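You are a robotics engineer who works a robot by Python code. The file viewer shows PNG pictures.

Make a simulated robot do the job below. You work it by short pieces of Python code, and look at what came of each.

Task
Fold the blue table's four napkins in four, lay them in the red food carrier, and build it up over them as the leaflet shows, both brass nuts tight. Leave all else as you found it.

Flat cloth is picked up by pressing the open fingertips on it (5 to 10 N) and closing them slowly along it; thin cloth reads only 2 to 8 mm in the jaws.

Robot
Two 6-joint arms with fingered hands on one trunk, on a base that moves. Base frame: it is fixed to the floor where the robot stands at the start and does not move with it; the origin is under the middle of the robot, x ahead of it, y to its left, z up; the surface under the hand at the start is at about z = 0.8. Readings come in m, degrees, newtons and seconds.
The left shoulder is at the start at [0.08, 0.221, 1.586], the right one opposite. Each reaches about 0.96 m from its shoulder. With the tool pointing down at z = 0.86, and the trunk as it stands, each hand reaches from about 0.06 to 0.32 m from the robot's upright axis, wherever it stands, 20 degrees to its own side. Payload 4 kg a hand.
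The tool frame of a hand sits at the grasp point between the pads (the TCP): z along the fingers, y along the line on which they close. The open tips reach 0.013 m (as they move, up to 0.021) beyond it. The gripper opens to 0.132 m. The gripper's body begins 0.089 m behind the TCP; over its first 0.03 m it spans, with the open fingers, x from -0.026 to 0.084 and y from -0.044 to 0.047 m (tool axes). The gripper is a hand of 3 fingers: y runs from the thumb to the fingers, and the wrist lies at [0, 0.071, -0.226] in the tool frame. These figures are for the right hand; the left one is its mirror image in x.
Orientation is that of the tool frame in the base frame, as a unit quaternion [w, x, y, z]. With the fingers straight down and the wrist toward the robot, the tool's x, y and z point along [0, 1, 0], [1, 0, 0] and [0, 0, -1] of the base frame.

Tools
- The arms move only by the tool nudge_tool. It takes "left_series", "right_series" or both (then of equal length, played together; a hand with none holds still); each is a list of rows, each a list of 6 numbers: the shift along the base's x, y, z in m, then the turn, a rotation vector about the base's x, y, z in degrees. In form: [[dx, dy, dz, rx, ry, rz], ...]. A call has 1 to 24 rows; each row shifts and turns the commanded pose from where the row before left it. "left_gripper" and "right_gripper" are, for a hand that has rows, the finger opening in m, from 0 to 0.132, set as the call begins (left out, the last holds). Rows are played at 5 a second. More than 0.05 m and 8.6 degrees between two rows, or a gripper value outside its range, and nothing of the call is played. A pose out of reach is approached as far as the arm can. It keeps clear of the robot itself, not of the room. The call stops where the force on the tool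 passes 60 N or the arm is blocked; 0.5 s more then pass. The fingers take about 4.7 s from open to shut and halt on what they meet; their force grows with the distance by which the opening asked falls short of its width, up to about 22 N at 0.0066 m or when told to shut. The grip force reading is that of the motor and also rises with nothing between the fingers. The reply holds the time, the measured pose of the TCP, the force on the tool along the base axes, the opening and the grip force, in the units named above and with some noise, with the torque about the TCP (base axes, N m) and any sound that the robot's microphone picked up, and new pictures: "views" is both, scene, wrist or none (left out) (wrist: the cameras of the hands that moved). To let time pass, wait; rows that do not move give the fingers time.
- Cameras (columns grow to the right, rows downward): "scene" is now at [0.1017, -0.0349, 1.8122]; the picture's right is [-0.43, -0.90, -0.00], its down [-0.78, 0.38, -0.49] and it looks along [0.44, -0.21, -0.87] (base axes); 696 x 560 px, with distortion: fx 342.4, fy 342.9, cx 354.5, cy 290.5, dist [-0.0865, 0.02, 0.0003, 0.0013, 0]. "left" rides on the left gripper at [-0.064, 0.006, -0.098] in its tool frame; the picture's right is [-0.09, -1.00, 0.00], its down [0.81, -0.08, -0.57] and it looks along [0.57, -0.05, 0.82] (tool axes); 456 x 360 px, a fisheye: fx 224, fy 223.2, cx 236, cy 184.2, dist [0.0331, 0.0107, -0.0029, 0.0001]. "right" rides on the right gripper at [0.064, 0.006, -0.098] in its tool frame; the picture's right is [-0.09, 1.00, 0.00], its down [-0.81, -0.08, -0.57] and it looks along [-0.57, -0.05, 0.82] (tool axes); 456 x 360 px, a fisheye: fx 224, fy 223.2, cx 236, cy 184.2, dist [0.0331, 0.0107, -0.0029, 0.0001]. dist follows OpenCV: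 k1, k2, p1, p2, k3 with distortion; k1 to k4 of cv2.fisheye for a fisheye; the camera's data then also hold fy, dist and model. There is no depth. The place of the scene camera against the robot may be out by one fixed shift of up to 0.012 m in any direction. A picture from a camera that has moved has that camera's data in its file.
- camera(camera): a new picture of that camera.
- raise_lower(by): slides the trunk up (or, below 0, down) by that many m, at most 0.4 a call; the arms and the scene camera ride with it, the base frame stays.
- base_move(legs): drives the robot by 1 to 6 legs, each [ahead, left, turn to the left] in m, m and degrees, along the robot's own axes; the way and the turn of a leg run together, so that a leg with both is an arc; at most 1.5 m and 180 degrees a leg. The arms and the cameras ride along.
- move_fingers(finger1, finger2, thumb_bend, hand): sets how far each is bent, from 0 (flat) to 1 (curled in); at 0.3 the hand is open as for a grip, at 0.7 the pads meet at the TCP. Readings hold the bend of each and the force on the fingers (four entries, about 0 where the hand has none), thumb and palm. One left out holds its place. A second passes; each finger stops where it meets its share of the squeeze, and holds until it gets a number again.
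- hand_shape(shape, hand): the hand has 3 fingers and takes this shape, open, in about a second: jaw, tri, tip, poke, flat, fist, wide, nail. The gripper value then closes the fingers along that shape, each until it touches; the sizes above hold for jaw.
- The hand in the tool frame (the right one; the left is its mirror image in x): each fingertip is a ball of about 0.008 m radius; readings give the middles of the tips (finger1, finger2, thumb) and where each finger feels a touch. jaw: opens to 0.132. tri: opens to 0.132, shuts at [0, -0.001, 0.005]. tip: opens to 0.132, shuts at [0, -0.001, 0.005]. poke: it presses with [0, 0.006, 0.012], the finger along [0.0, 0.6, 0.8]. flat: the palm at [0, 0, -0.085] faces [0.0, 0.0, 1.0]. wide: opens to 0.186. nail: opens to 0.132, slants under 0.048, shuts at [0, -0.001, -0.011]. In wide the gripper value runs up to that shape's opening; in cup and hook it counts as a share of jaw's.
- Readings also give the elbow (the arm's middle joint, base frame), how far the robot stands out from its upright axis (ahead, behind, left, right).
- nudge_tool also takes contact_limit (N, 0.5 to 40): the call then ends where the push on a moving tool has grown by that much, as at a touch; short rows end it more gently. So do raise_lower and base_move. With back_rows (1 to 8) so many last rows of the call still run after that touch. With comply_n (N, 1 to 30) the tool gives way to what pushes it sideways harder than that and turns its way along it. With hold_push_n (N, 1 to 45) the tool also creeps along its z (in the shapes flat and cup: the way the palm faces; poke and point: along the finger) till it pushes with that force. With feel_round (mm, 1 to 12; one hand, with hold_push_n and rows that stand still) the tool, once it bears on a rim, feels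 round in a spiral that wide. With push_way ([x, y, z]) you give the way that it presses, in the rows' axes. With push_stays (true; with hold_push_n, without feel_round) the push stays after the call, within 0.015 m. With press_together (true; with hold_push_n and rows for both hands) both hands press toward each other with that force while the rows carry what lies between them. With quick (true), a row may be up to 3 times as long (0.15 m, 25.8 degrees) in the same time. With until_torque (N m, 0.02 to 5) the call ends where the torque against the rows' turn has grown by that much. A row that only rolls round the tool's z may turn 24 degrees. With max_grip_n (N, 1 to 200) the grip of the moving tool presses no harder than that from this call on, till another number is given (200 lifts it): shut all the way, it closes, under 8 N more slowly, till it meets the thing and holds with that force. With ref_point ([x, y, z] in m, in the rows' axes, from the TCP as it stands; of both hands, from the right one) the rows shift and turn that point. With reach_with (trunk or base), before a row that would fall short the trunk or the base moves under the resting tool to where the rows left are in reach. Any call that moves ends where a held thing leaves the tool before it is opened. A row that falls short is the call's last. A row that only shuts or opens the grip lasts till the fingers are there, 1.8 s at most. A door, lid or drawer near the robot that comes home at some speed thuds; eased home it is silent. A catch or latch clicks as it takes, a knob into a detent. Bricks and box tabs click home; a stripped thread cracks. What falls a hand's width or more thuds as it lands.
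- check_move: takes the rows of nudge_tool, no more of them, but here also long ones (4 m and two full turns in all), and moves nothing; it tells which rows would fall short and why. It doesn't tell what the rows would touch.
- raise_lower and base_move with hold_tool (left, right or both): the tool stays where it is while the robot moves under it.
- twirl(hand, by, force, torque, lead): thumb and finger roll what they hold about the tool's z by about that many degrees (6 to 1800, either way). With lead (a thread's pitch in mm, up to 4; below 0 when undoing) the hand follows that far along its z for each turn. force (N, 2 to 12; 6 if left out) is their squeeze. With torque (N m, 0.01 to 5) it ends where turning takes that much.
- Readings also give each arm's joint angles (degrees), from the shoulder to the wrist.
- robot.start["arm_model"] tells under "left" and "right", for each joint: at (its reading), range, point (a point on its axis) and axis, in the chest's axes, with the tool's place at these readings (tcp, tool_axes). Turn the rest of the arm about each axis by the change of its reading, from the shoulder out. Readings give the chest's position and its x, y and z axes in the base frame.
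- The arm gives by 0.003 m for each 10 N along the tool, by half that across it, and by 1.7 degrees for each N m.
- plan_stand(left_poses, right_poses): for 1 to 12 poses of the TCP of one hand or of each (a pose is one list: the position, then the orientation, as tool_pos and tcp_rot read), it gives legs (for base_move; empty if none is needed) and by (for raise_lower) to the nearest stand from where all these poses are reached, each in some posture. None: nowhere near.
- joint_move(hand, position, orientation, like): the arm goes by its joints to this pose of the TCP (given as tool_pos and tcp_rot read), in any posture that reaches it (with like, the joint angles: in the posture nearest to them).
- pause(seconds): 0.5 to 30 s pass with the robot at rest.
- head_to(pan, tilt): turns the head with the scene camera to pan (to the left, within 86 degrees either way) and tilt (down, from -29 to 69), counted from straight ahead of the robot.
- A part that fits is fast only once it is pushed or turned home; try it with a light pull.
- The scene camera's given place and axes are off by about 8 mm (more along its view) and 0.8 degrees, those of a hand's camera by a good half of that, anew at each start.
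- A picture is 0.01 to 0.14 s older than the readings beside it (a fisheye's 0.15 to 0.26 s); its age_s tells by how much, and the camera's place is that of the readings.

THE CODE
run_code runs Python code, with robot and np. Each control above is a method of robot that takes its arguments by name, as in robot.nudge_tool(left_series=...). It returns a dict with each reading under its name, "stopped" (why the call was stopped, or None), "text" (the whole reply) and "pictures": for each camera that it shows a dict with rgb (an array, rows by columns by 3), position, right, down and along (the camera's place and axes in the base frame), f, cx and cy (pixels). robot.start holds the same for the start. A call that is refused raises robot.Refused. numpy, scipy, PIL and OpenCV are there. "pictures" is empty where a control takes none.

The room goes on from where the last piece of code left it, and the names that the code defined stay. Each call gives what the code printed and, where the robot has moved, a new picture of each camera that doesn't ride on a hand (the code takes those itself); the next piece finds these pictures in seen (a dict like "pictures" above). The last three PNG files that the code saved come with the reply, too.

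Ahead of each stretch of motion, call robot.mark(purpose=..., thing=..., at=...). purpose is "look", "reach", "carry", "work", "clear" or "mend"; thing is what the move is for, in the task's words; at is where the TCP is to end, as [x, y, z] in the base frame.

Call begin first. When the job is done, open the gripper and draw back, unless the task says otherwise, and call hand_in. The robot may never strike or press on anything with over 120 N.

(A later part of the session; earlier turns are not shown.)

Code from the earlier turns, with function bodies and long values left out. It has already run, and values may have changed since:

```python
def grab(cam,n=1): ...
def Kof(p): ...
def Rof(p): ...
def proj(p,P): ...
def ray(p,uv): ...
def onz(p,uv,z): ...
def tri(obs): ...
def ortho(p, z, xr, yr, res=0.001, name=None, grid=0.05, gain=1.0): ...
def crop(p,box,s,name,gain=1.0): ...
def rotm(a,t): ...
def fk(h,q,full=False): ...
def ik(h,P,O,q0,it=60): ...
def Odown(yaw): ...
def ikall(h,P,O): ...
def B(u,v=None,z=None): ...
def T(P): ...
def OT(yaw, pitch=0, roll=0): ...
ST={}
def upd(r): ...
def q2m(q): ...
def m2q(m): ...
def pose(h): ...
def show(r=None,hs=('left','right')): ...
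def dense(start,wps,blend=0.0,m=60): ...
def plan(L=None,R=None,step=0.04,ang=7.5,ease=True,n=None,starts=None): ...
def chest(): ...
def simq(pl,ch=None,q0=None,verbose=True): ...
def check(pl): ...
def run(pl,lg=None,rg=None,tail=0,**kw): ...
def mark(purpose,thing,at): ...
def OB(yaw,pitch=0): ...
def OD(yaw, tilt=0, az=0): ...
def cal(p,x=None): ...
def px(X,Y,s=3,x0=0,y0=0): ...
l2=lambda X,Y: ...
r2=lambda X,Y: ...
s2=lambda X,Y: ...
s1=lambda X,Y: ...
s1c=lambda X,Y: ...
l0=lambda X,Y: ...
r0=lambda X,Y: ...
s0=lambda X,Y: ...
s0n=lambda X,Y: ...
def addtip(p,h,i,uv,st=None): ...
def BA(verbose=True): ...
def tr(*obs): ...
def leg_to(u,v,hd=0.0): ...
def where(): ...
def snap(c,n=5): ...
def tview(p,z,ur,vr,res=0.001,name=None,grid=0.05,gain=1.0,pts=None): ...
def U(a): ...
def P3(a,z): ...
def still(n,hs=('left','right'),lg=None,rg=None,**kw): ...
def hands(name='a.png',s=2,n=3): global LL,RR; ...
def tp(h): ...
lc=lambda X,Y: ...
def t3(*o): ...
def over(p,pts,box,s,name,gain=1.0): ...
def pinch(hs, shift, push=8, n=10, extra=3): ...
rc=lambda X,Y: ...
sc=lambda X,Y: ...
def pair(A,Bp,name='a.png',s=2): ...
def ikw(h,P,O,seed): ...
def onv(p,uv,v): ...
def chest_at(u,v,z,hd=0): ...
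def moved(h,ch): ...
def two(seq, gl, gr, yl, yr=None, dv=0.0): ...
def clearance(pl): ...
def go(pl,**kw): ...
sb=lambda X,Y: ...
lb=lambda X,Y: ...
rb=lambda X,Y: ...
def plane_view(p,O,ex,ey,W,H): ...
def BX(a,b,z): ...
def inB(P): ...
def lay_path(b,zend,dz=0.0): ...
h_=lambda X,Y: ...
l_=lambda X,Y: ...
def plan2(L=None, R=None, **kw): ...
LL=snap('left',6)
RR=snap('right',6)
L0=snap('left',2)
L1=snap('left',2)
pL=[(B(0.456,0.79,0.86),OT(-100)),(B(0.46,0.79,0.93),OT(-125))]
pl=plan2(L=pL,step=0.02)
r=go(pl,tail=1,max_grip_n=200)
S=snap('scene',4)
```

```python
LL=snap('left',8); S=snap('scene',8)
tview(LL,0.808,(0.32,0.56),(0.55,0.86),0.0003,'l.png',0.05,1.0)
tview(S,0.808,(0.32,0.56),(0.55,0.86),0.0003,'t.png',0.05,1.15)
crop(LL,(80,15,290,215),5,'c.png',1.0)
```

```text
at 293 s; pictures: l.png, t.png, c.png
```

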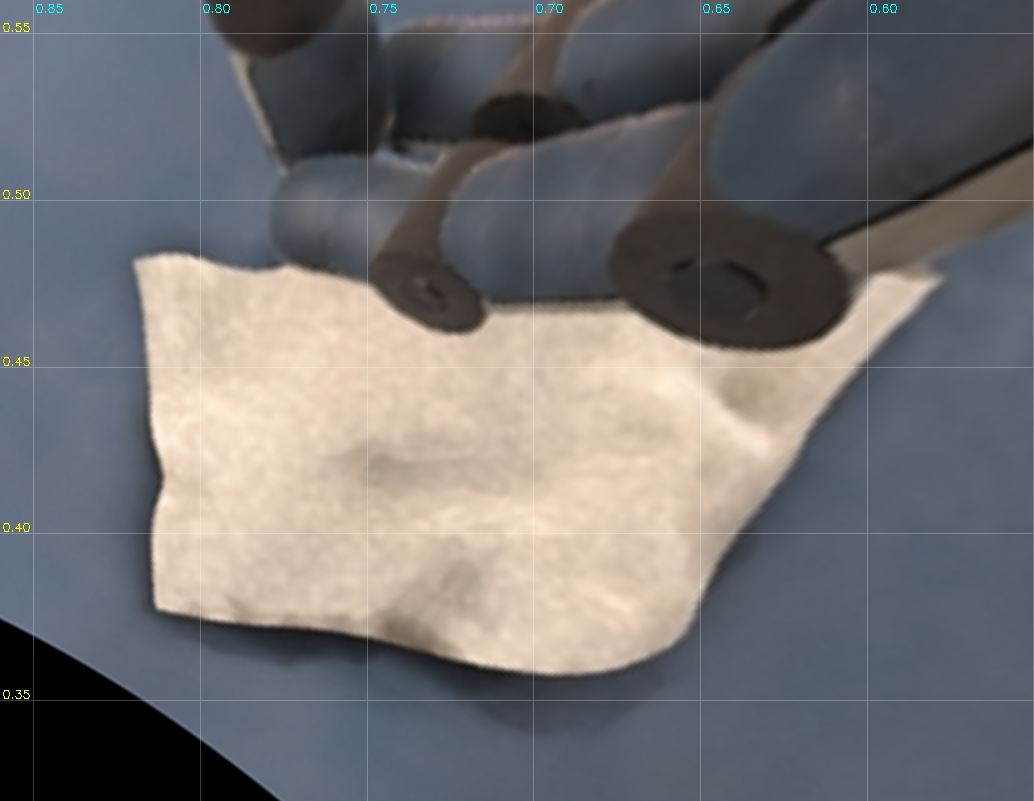

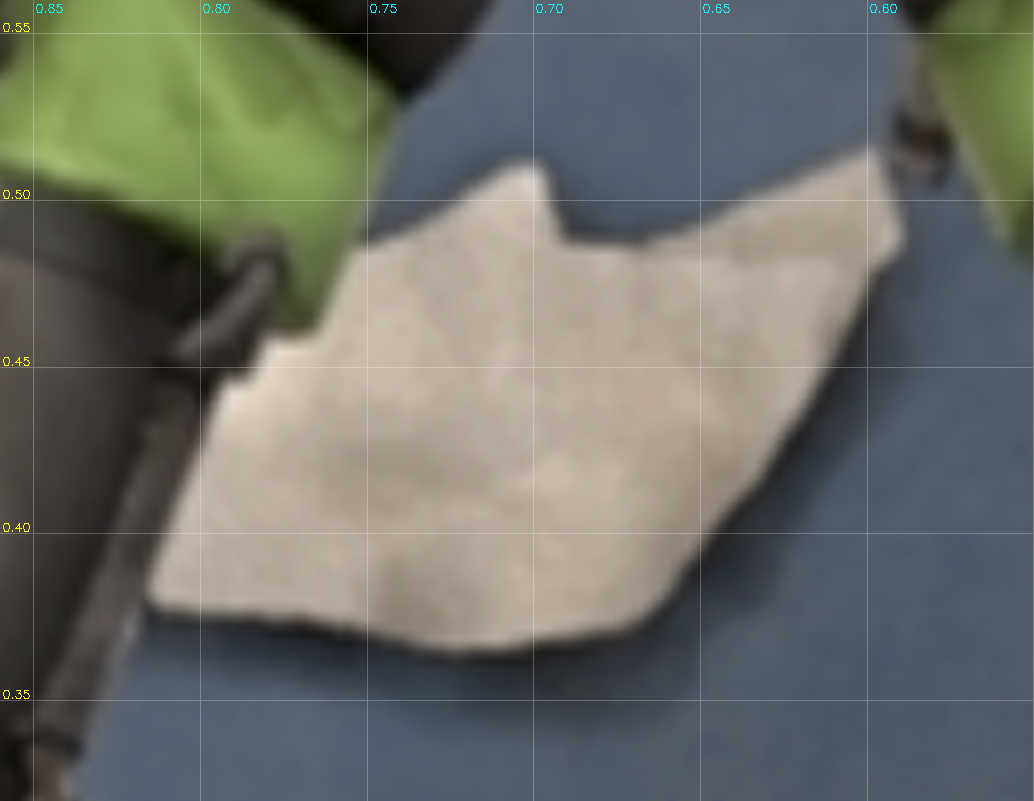

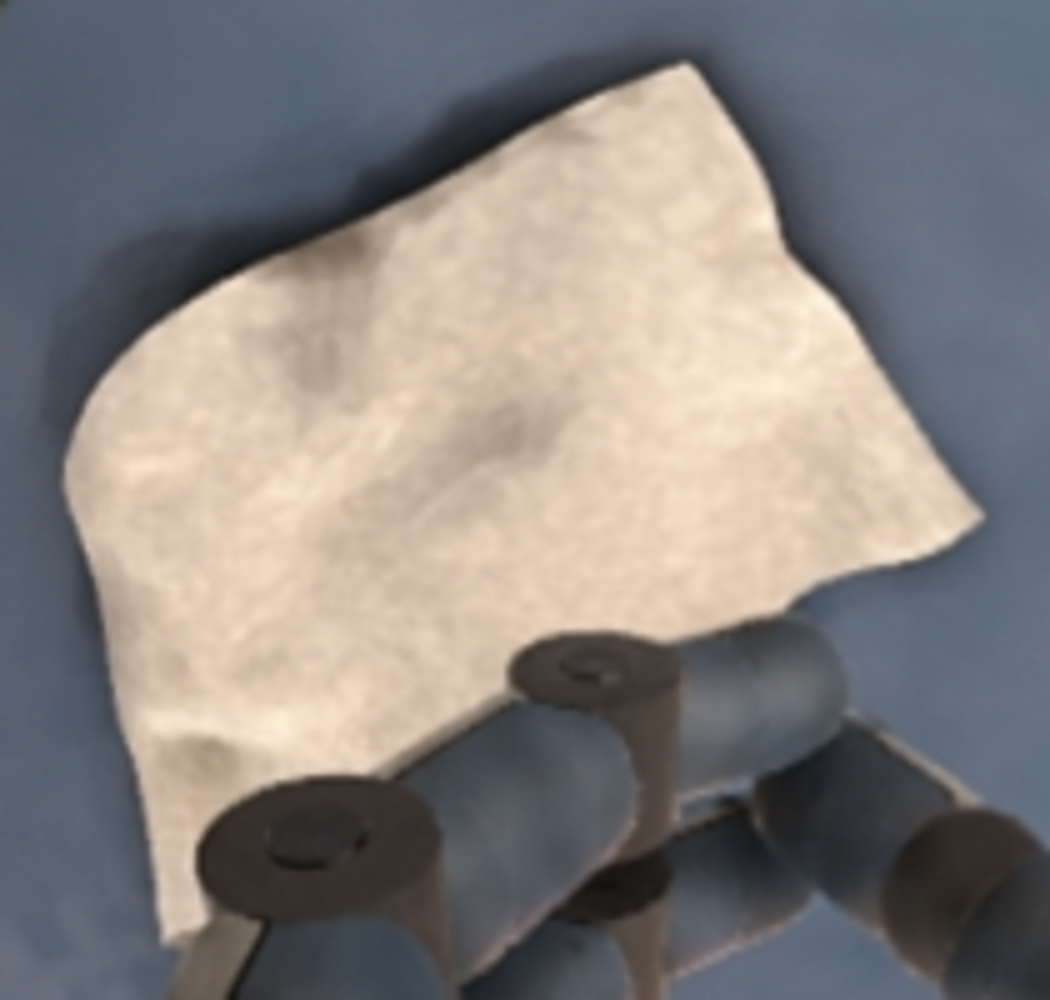

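```python
pL=[(B(0.447,0.795,0.87),OT(-165)),(B(0.445,0.795,0.823),OT(-178))]
mark('mend','white napkin',pL[-1][0])
pl=plan2(L=pL,step=0.025); clearance(pl)
r=go(pl,tail=2,lg=0.044); show(r,('left',))
L0=snap('left',2)
r=still(6,('left',),hold_push_n=8); show(r,('left',))
L1=snap('left',2); pair(L0,L1,'h.png')
```

```text
min axis distance between arms 0.155
left n 9 maxerr 0.0000 at 8 min [ -22  -10   87  -39  -86 -153] max [ -15   -2   98  -17  -40 -103] end [ -15   -9   87  -17  -40 -153]
stopped: None t 295.1 {'left_mean force': [0.35, -0.36, 0.39], 'right_mean force': [-0.7, 0.27, 0.19], "left joints allow a turn about the tool's z of": [10.0, -340.0]}
left T [0.4444 0.7954 0.8231] z [ 0.   -0.01 -1.  ] y [-1.   -0.03 -0.  ] F [0.8 0.1 0.7] w 0.0421 g 0.1 ff [0.0, 0.0, 0.1, 0.0, 0.0, 0.1] q [ -15  -10   87  -17  -40 -154]
stopped: None t 296.7 {'left_mean force': [-0.48, 0.44, 4.77], 'right_mean force': [-0.68, 0.29, 0.22], "left joints allow a turn about the tool's z of": [10.0, -340.0]}
left T [0.4453 0.795  0.8162] z [-0.   -0.01 -1.  ] y [-1.   -0.03  0.01] F [-1.1  0.8  8.8] w 0.0432 g 0.0 ff [0.1, 0.1, 0.0, 0.0, 0.1, 0.0] q [ -14   -9   85  -17  -39 -154]
at 297 s; pictures: scene, h.png
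```

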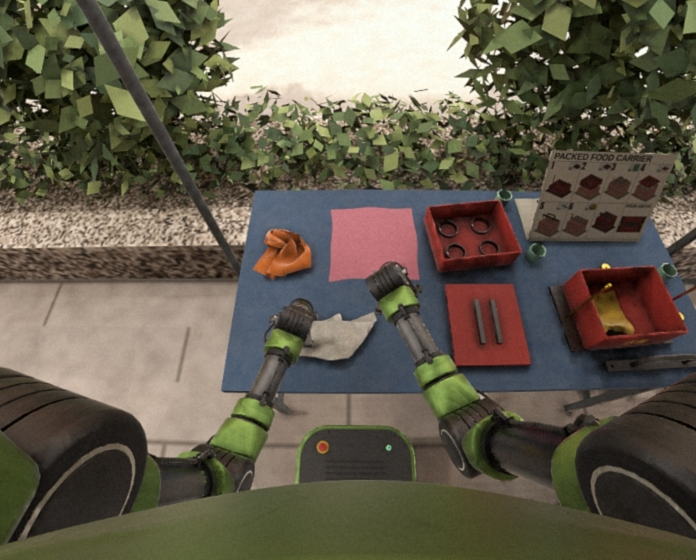

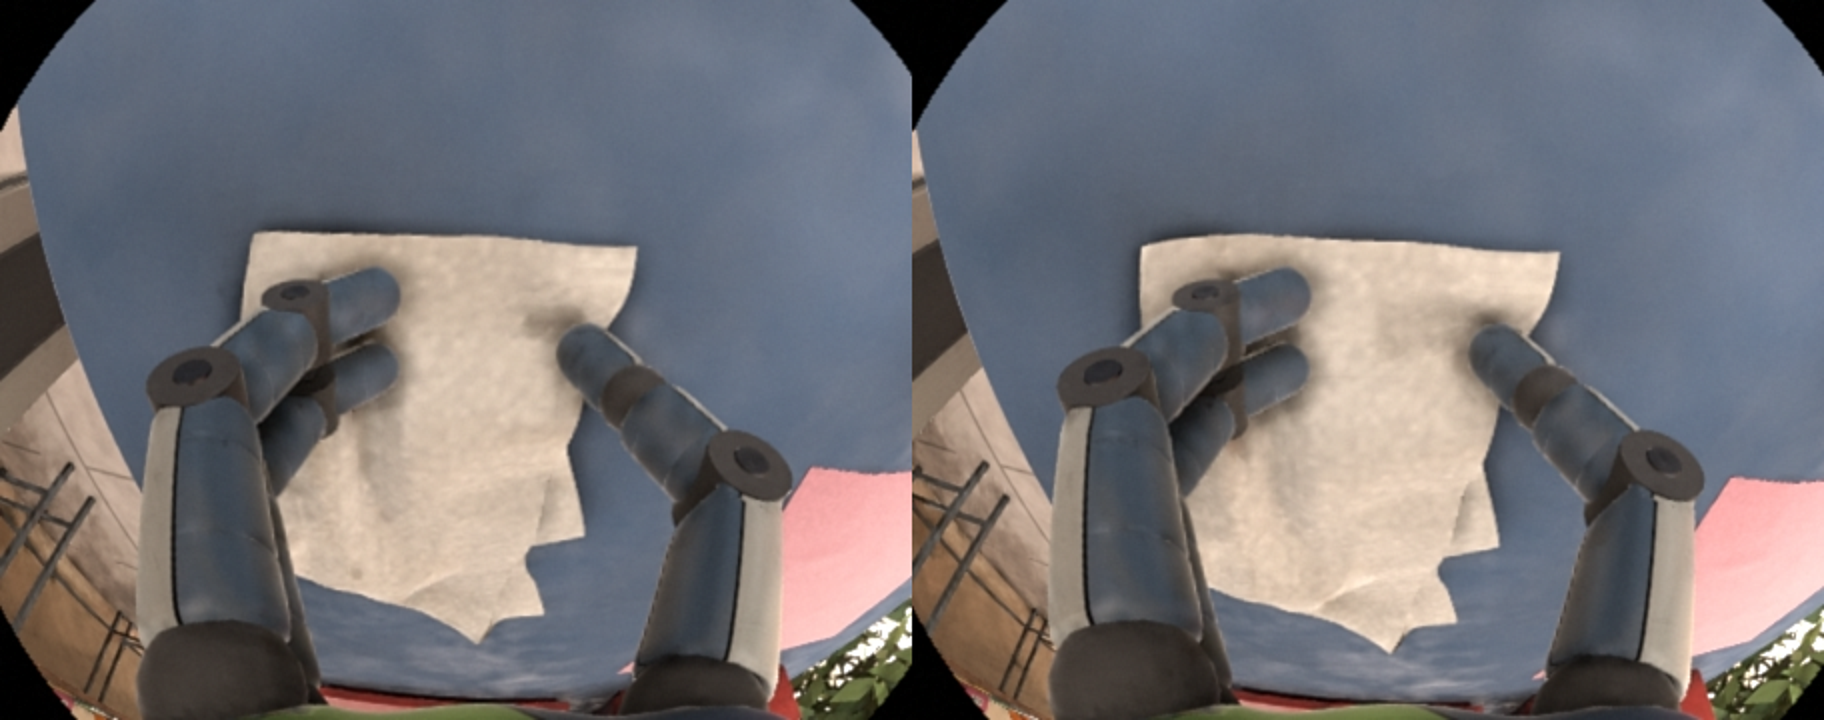

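```python
r=pinch(('left',),[(-0.014,0.0)]); show(r,('left',))
L0=snap('left',2)
p=tp('left')
pL=[(B(p[0],0.795,0.86),OT(-178)),(B(0.45,0.79,0.92),OT(-175))]
pl=plan2(L=pL,step=0.02); clearance(pl)
r=go(pl,tail=1,max_grip_n=200); show(r,('left',))
S=snap('scene',4); crop(S,(280,270,410,380),8,'s.png',1.15); hands('h.png'); pair(L0,LL,'p.png')
```

```text
stopped: None t 299.6 {'left_mean force': [0.44, -0.47, 7.24], 'right_mean force': [-0.68, 0.27, 0.22], "left joints allow a turn about the tool's z of": [10.0, -340.0]}
left T [0.432  0.7952 0.8167] z [ 0.   -0.01 -1.  ] y [-1.   -0.03 -0.  ] F [ 0.  -0.2  6.8] w 0.0 g 7.2 ff [0.0, 0.0, 0.0, 0.0, 0.1, 0.0] q [ -15  -11   87  -18  -39 -152]
min axis distance between arms 0.206
left n 7 maxerr 0.0001 at 1 min [ -16  -12   87  -18  -57 -155] max [ -15  -11  104  -16  -39 -152] end [ -16  -11  104  -16  -57 -154]
stopped: None t 301.7 {"left joints allow a turn about the tool's z of": [10.0, -100.0]}
left T [0.4481 0.7902 0.9169] z [-0.01  0.   -1.  ] y [-1.   -0.08  0.01] F [-0.3 -0.1 -0.4] w 0.0 g 21.7 ff [0.0, 0.1, 0.0, 0.0, 0.1, 0.1] q [ -16  -11  104  -16  -57 -154]
at 302 s; pictures: scene, s.png, h.png, p.png
```

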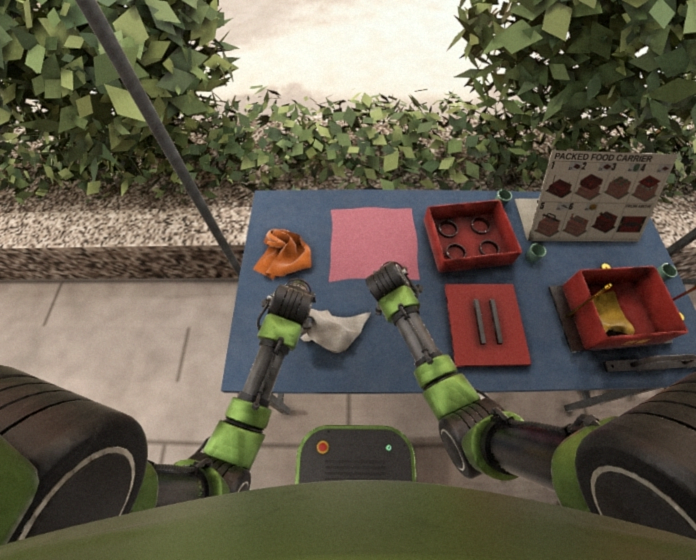

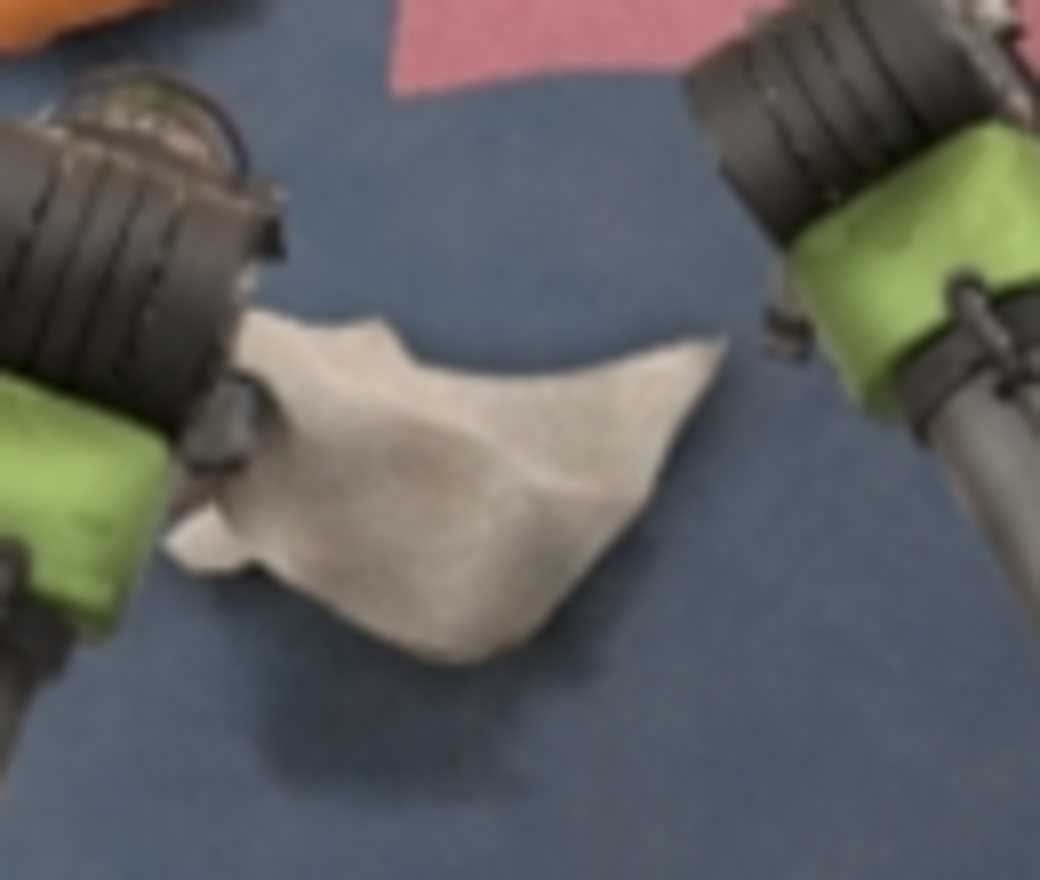

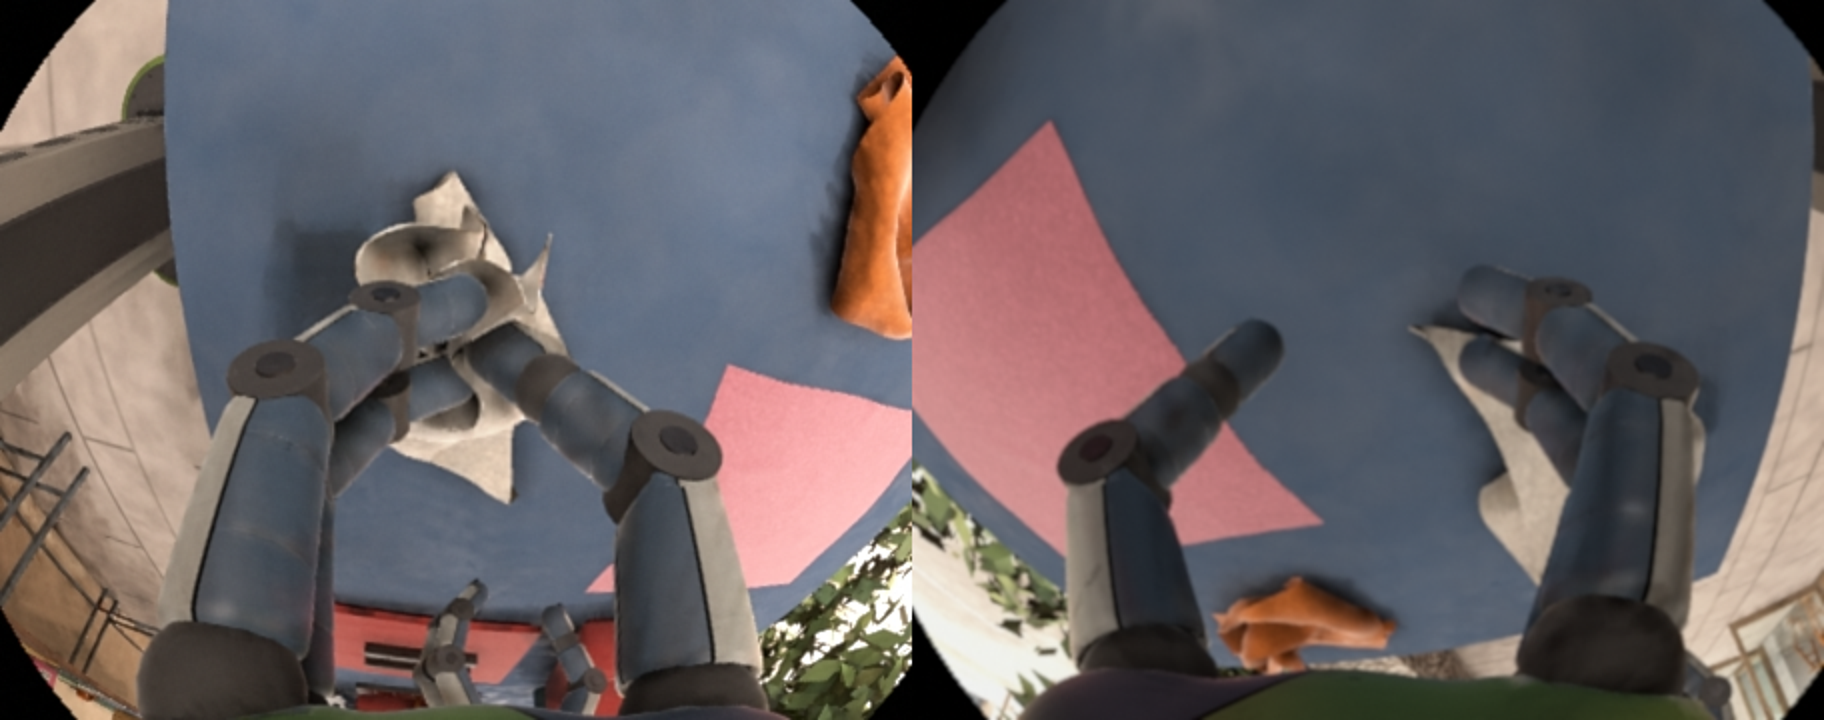

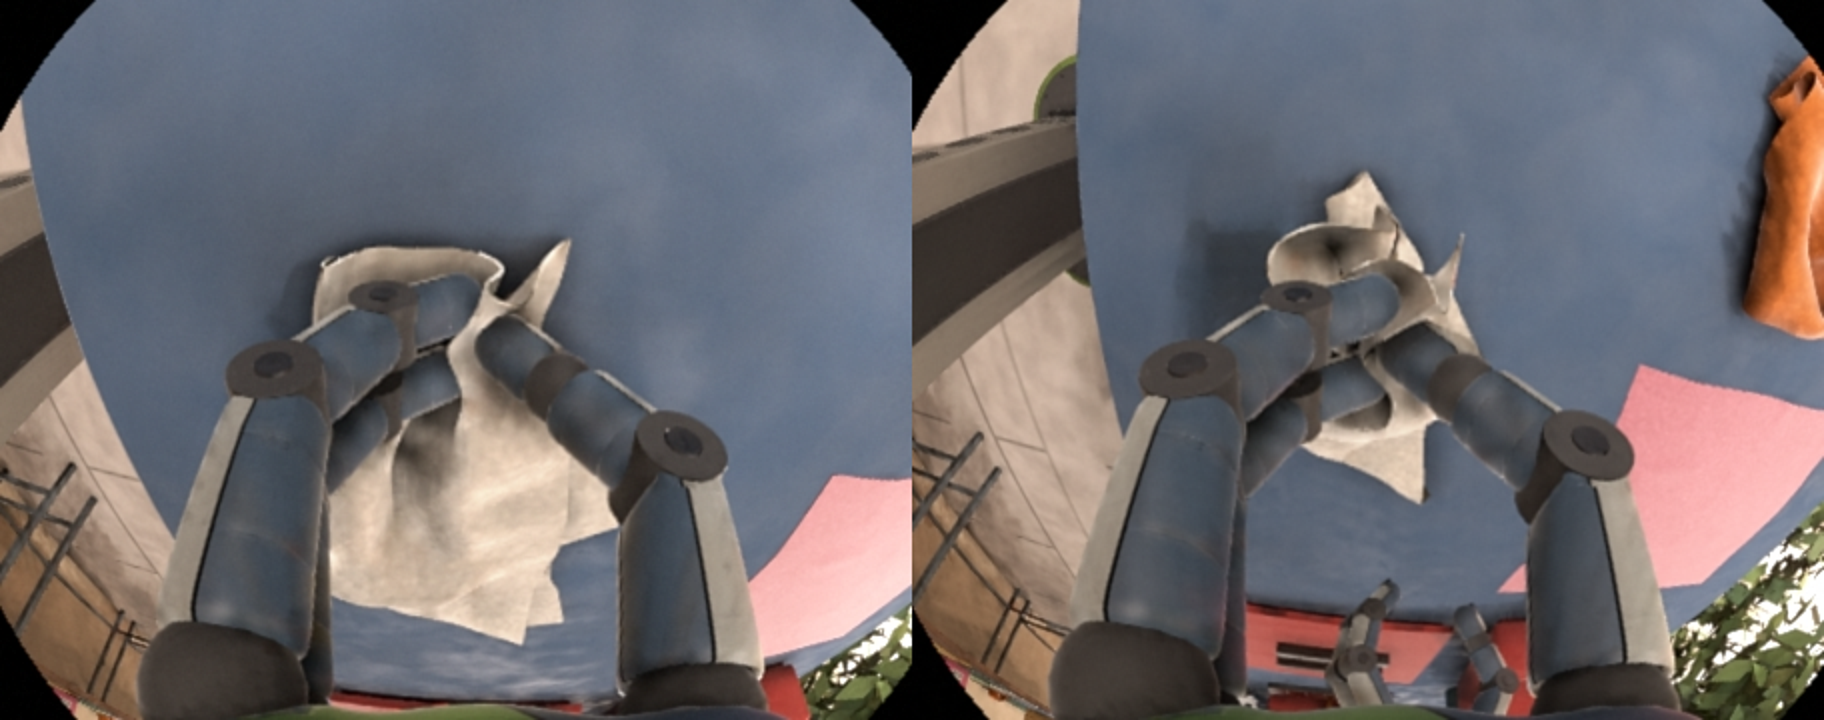

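```python
LL=snap('left',8); RR=snap('right',8); S=snap('scene',8)
crop(LL,(160,70,300,270),6,'l.png',1.0); crop(RR,(230,130,330,300),7,'r.png',1.0); crop(S,(330,295,385,345),18,'s.png',1.15)
print(t3((RR,((1408-912)/2,327/2)),(S,px(728,338,8,280,270)),(LL,(511/2,503/2))))
```

```text
(array([0.5103, 0.6033, 0.8136]), [0.003, 0.0037, 0.0035])
at 302 s; pictures: l.png, r.png, s.png
```

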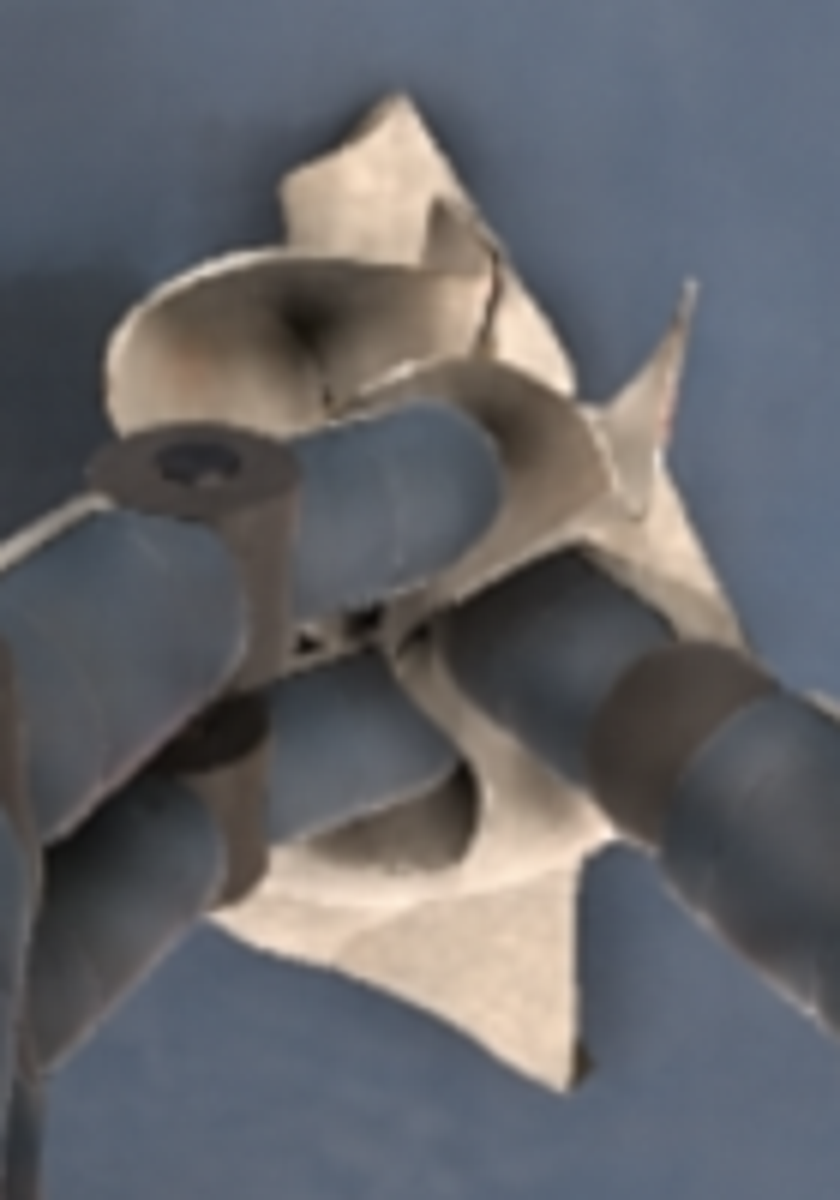

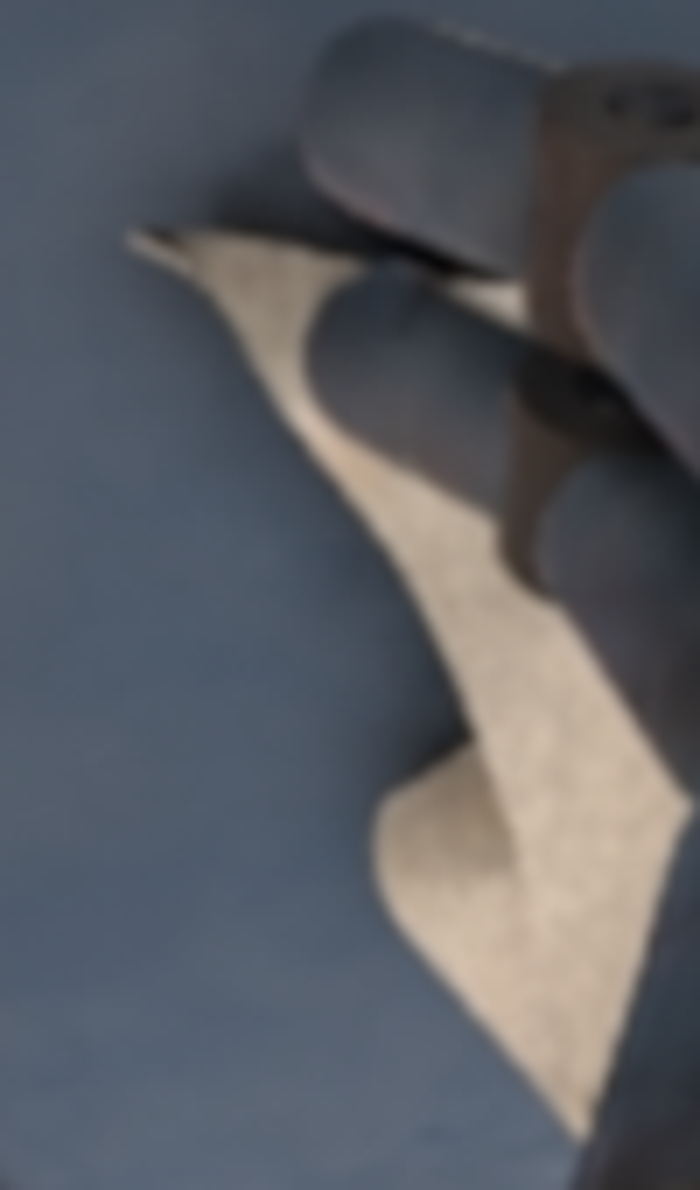

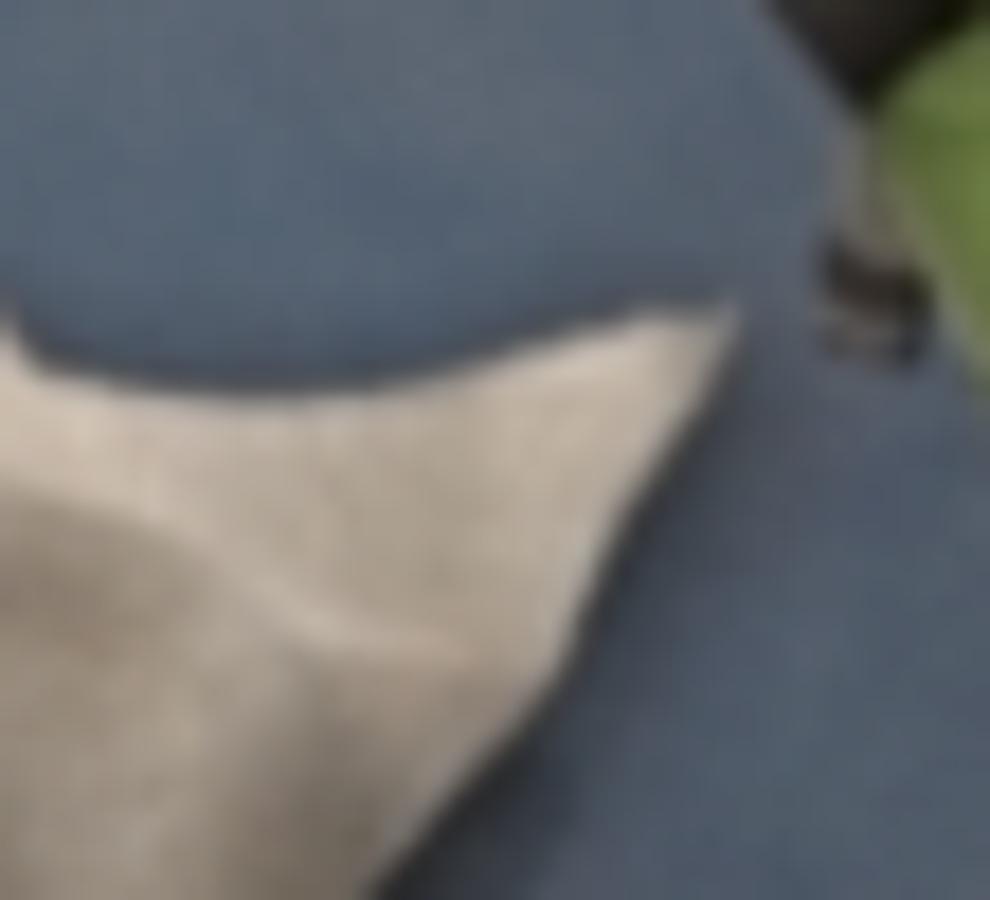

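```python
pr=[(B(0.500,0.615,0.86),OT(178)),(B(0.497,0.620,0.823),OT(183))]
mark('mend','white napkin',pr[-1][0])
pl=plan2(R=pr,step=0.02); clearance(pl)
r=go(pl,tail=1); show(r,('right',))
R0=snap('right',2)
r=still(5,('right',),hold_push_n=6); show(r,('right',))
R1=snap('right',2); pair(R0,R1,'p.png')
```

```text
min axis distance between arms 0.172
right n 6 maxerr 0.0001 at 1 min [ -28    3   71  -27  -57 -142] max [ -23    5   84  -24  -42 -134] end [ -28    5   71  -24  -42 -142]
stopped: None t 303.6 {"right joints allow a turn about the tool's z of": [330.0, -10.0]}
right T [0.4968 0.6201 0.8231] z [ 0.  0. -1.] y [-1.   -0.05 -0.  ] F [0.1 0.7 0. ] w 0.0494 g 0.0 ff [0.2, 0.1, 0.0, 0.1, 0.0, 0.0] q [ -29    5   72  -24  -42 -141]
stopped: None t 305.2 {'left_mean force': [-0.13, -0.04, -0.26], 'right_mean force': [0.09, 0.58, 1.08], "right joints allow a turn about the tool's z of": [130.0, -10.0]}
right T [0.4971 0.6203 0.8146] z [ 0.  0. -1.] y [-1.   -0.05 -0.  ] F [ 0.1 -0.8  5.6] w 0.0497 g 0.1 ff [0.0, 0.0, 0.0, 0.0, 0.1, 0.0] q [ -28    6   69  -25  -40 -140]
at 305 s; pictures: scene, p.png
```

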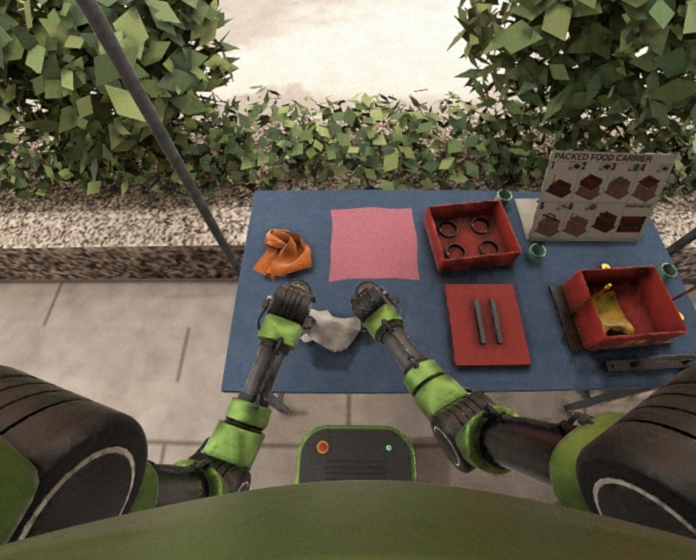

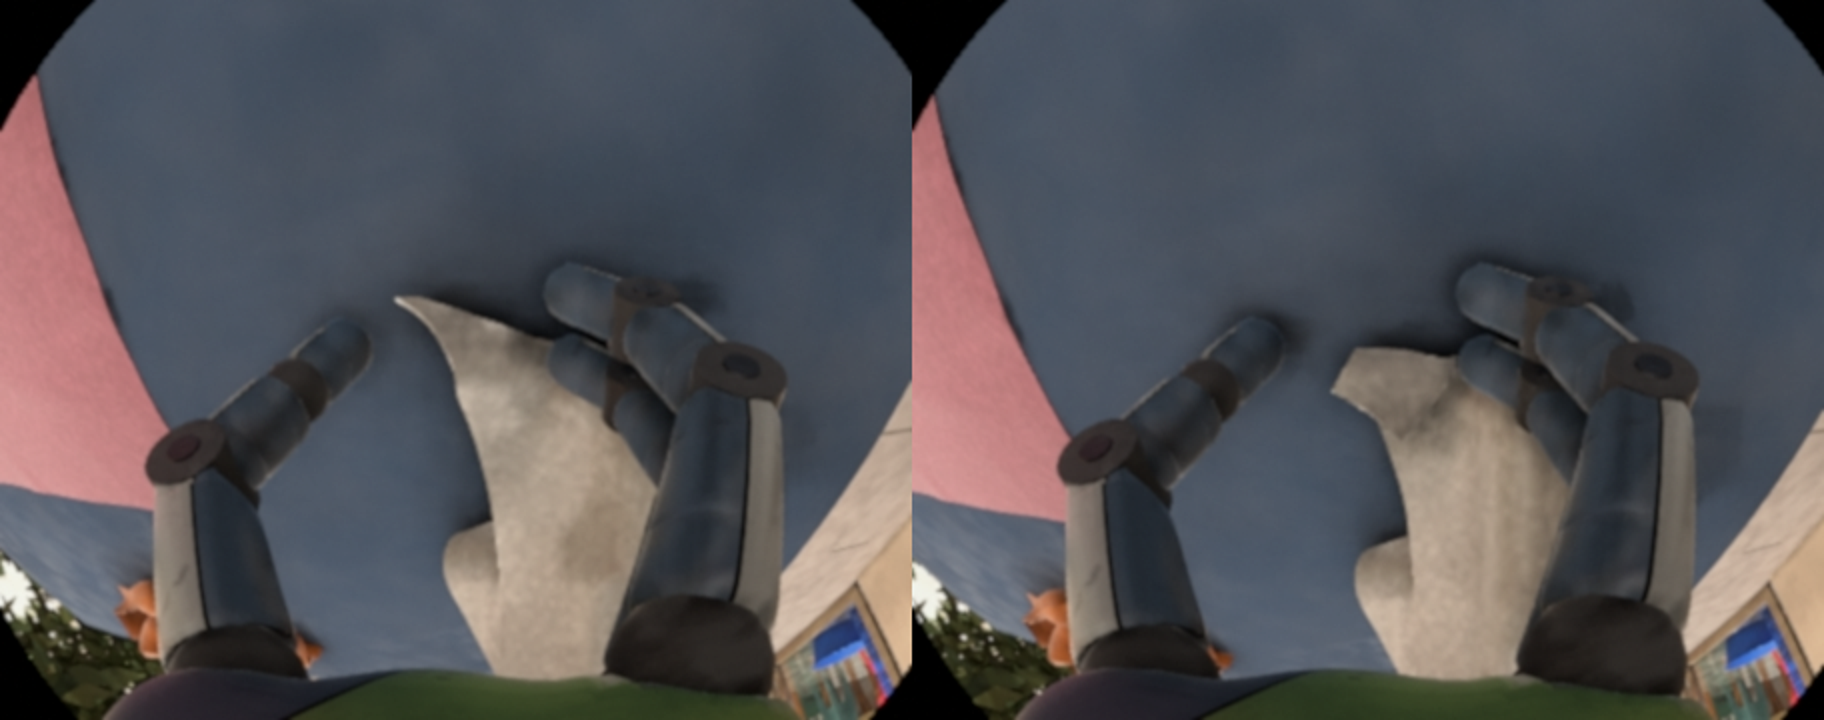

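```python
RR=snap('right',8); S=snap('scene',6); LL=snap('left',6)
print(T(np.array(ST['right_fingertips'])).round(4))
for uv in ((1333,390),(1357,348),(1455,357),(1385,425)):
    print(uv,[T(onz(RR,((uv[0]-912)/2,uv[1]/2),z)).round(4).tolist() for z in (0.803,0.815)])
crop(RR,(150,120,320,260),6,'r.png',1.2); crop(LL,(190,190,290,290),9,'l.png',1.0)
```

```text
[[ 0.0047  0.0349  0.0062]
 [-0.0186  0.0297  0.0051]
 [ 0.0075 -0.0338  0.0039]]
(1333, 390) [[[0.5101, 0.6413, 0.803]], [[0.508, 0.6321, 0.815]]]
(1357, 348) [[[0.5012, 0.6257, 0.803]], [[0.5, 0.6181, 0.815]]]
(1455, 357) [[[0.4715, 0.6301, 0.803]], [[0.4735, 0.622, 0.815]]]
(1385, 425) [[[0.494, 0.6571, 0.803]], [[0.4936, 0.6462, 0.815]]]
at 305 s; pictures: r.png, l.png
```

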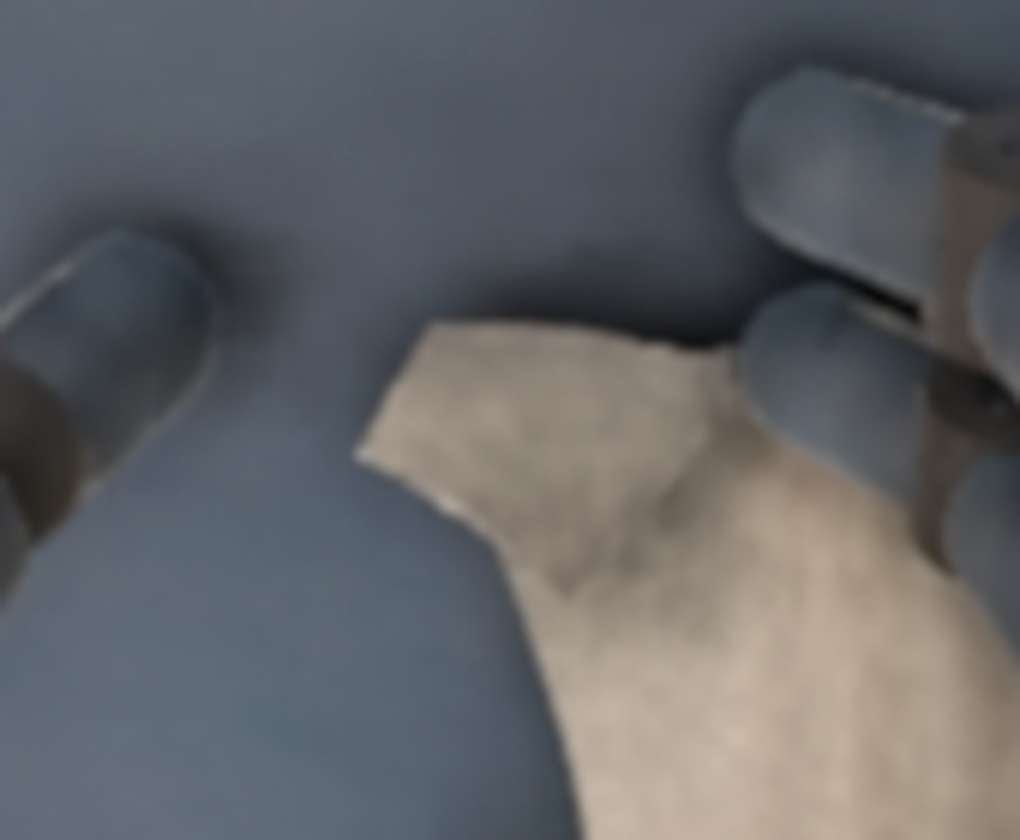

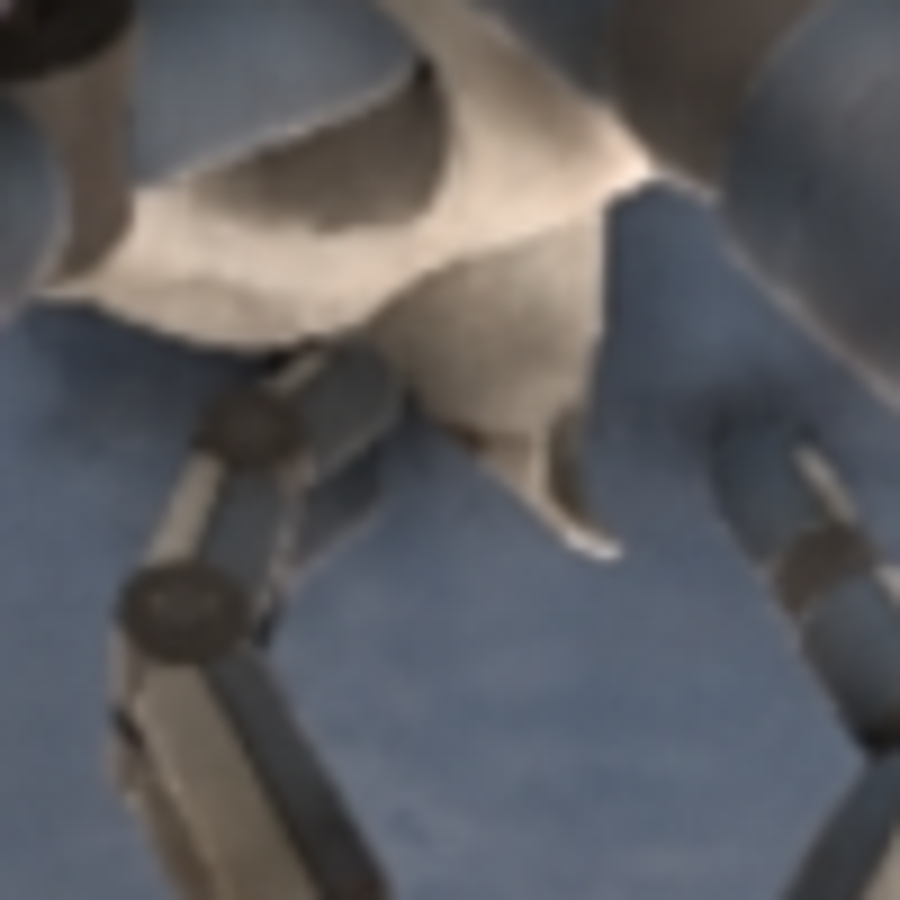

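```python
print(t3((LL,px(615,552,9,190,190)),(RR,px(358,455,6,150,120))))
r=pinch(('right',),[(-0.004,0.008)],push=5); show(r,('right',))
hands('h.png',2,3)
```

```text
(array([0.5053, 0.6216, 0.8285]), [0.001, 0.001])
stopped: None t 310.9 {'left_mean force': [-0.14, -0.04, -0.32], 'right_mean force': [0.06, -0.95, 4.81], "right joints allow a turn about the tool's z of": [130.0, -10.0]}
right T [0.4939 0.6286 0.8151] z [ 0.01  0.   -1.  ] y [-1.   -0.05 -0.01] F [ 0.3 -1.1  4.9] w 0.0 g 7.2 ff [0.1, 0.0, 0.1, 0.0, 0.0, 0.0] q [ -30    6   69  -26  -41 -138]
at 311 s; pictures: scene, h.png
```

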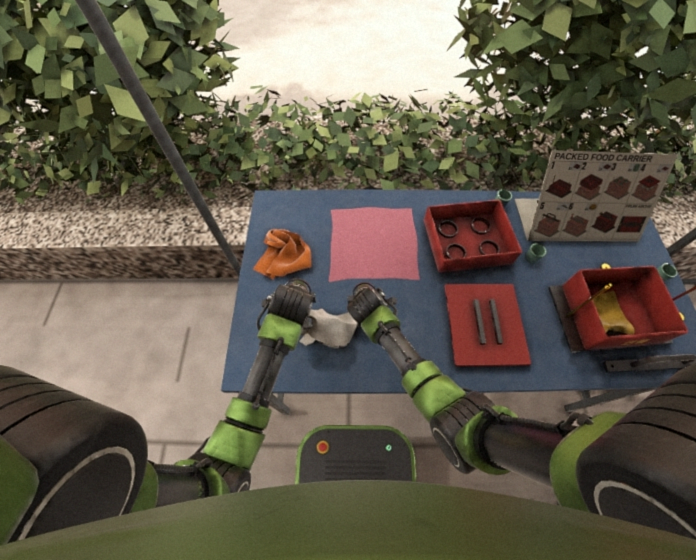

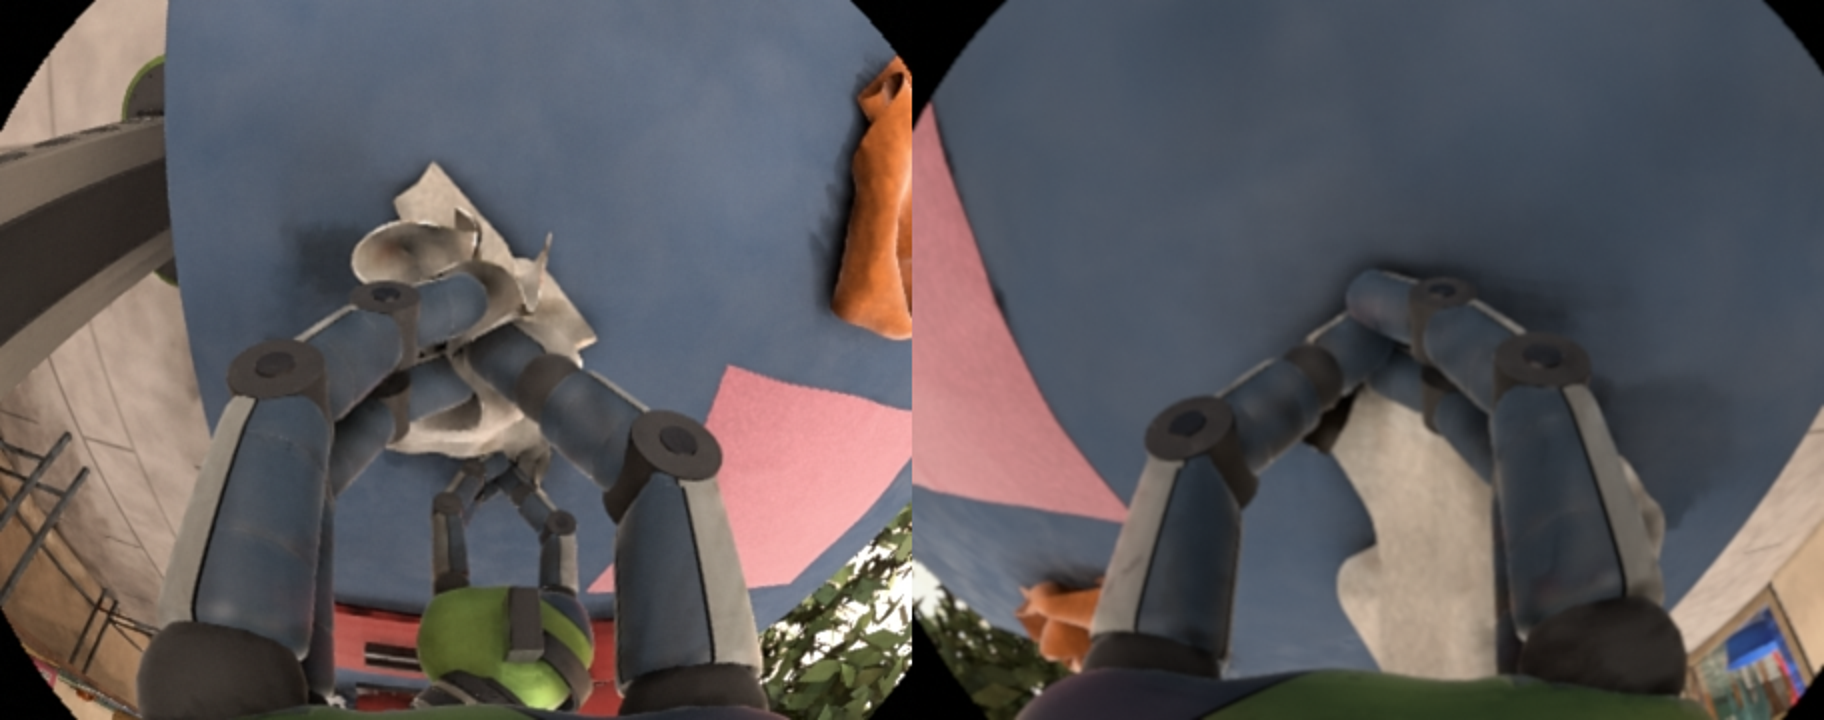

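```python
pr=[(B(0.492,0.622,0.855),OT(183))]
r=go(plan2(R=pr,step=0.02),tail=3,max_grip_n=200); show(r,('right',))
S=snap('scene',4); crop(S,(280,270,410,380),8,'s.png',1.15); hands('h.png',2,4)
```

```text
right n 4 maxerr 0.0001 at 1 min [ -30    3   69  -26  -47 -145] max [ -29    6   79  -22  -40 -139] end [ -29    3   79  -22  -47 -145]
stopped: None t 312.8 {'left_mean force': [-0.11, 0.01, -0.32], 'right_mean force': [0.09, 1.13, -0.3], "right joints allow a turn about the tool's z of": [330.0, -10.0]}
right T [0.4904 0.6213 0.8529] z [-0.   -0.01 -1.  ] y [-1.   -0.05  0.01] F [-0.4  1.2 -0.3] w 0.0 g 3.0 ff [0.0, 0.0, 0.1, 0.1, 0.0, 0.1] q [ -29    3   79  -23  -48 -144]
at 313 s; pictures: scene, s.png, h.png
```

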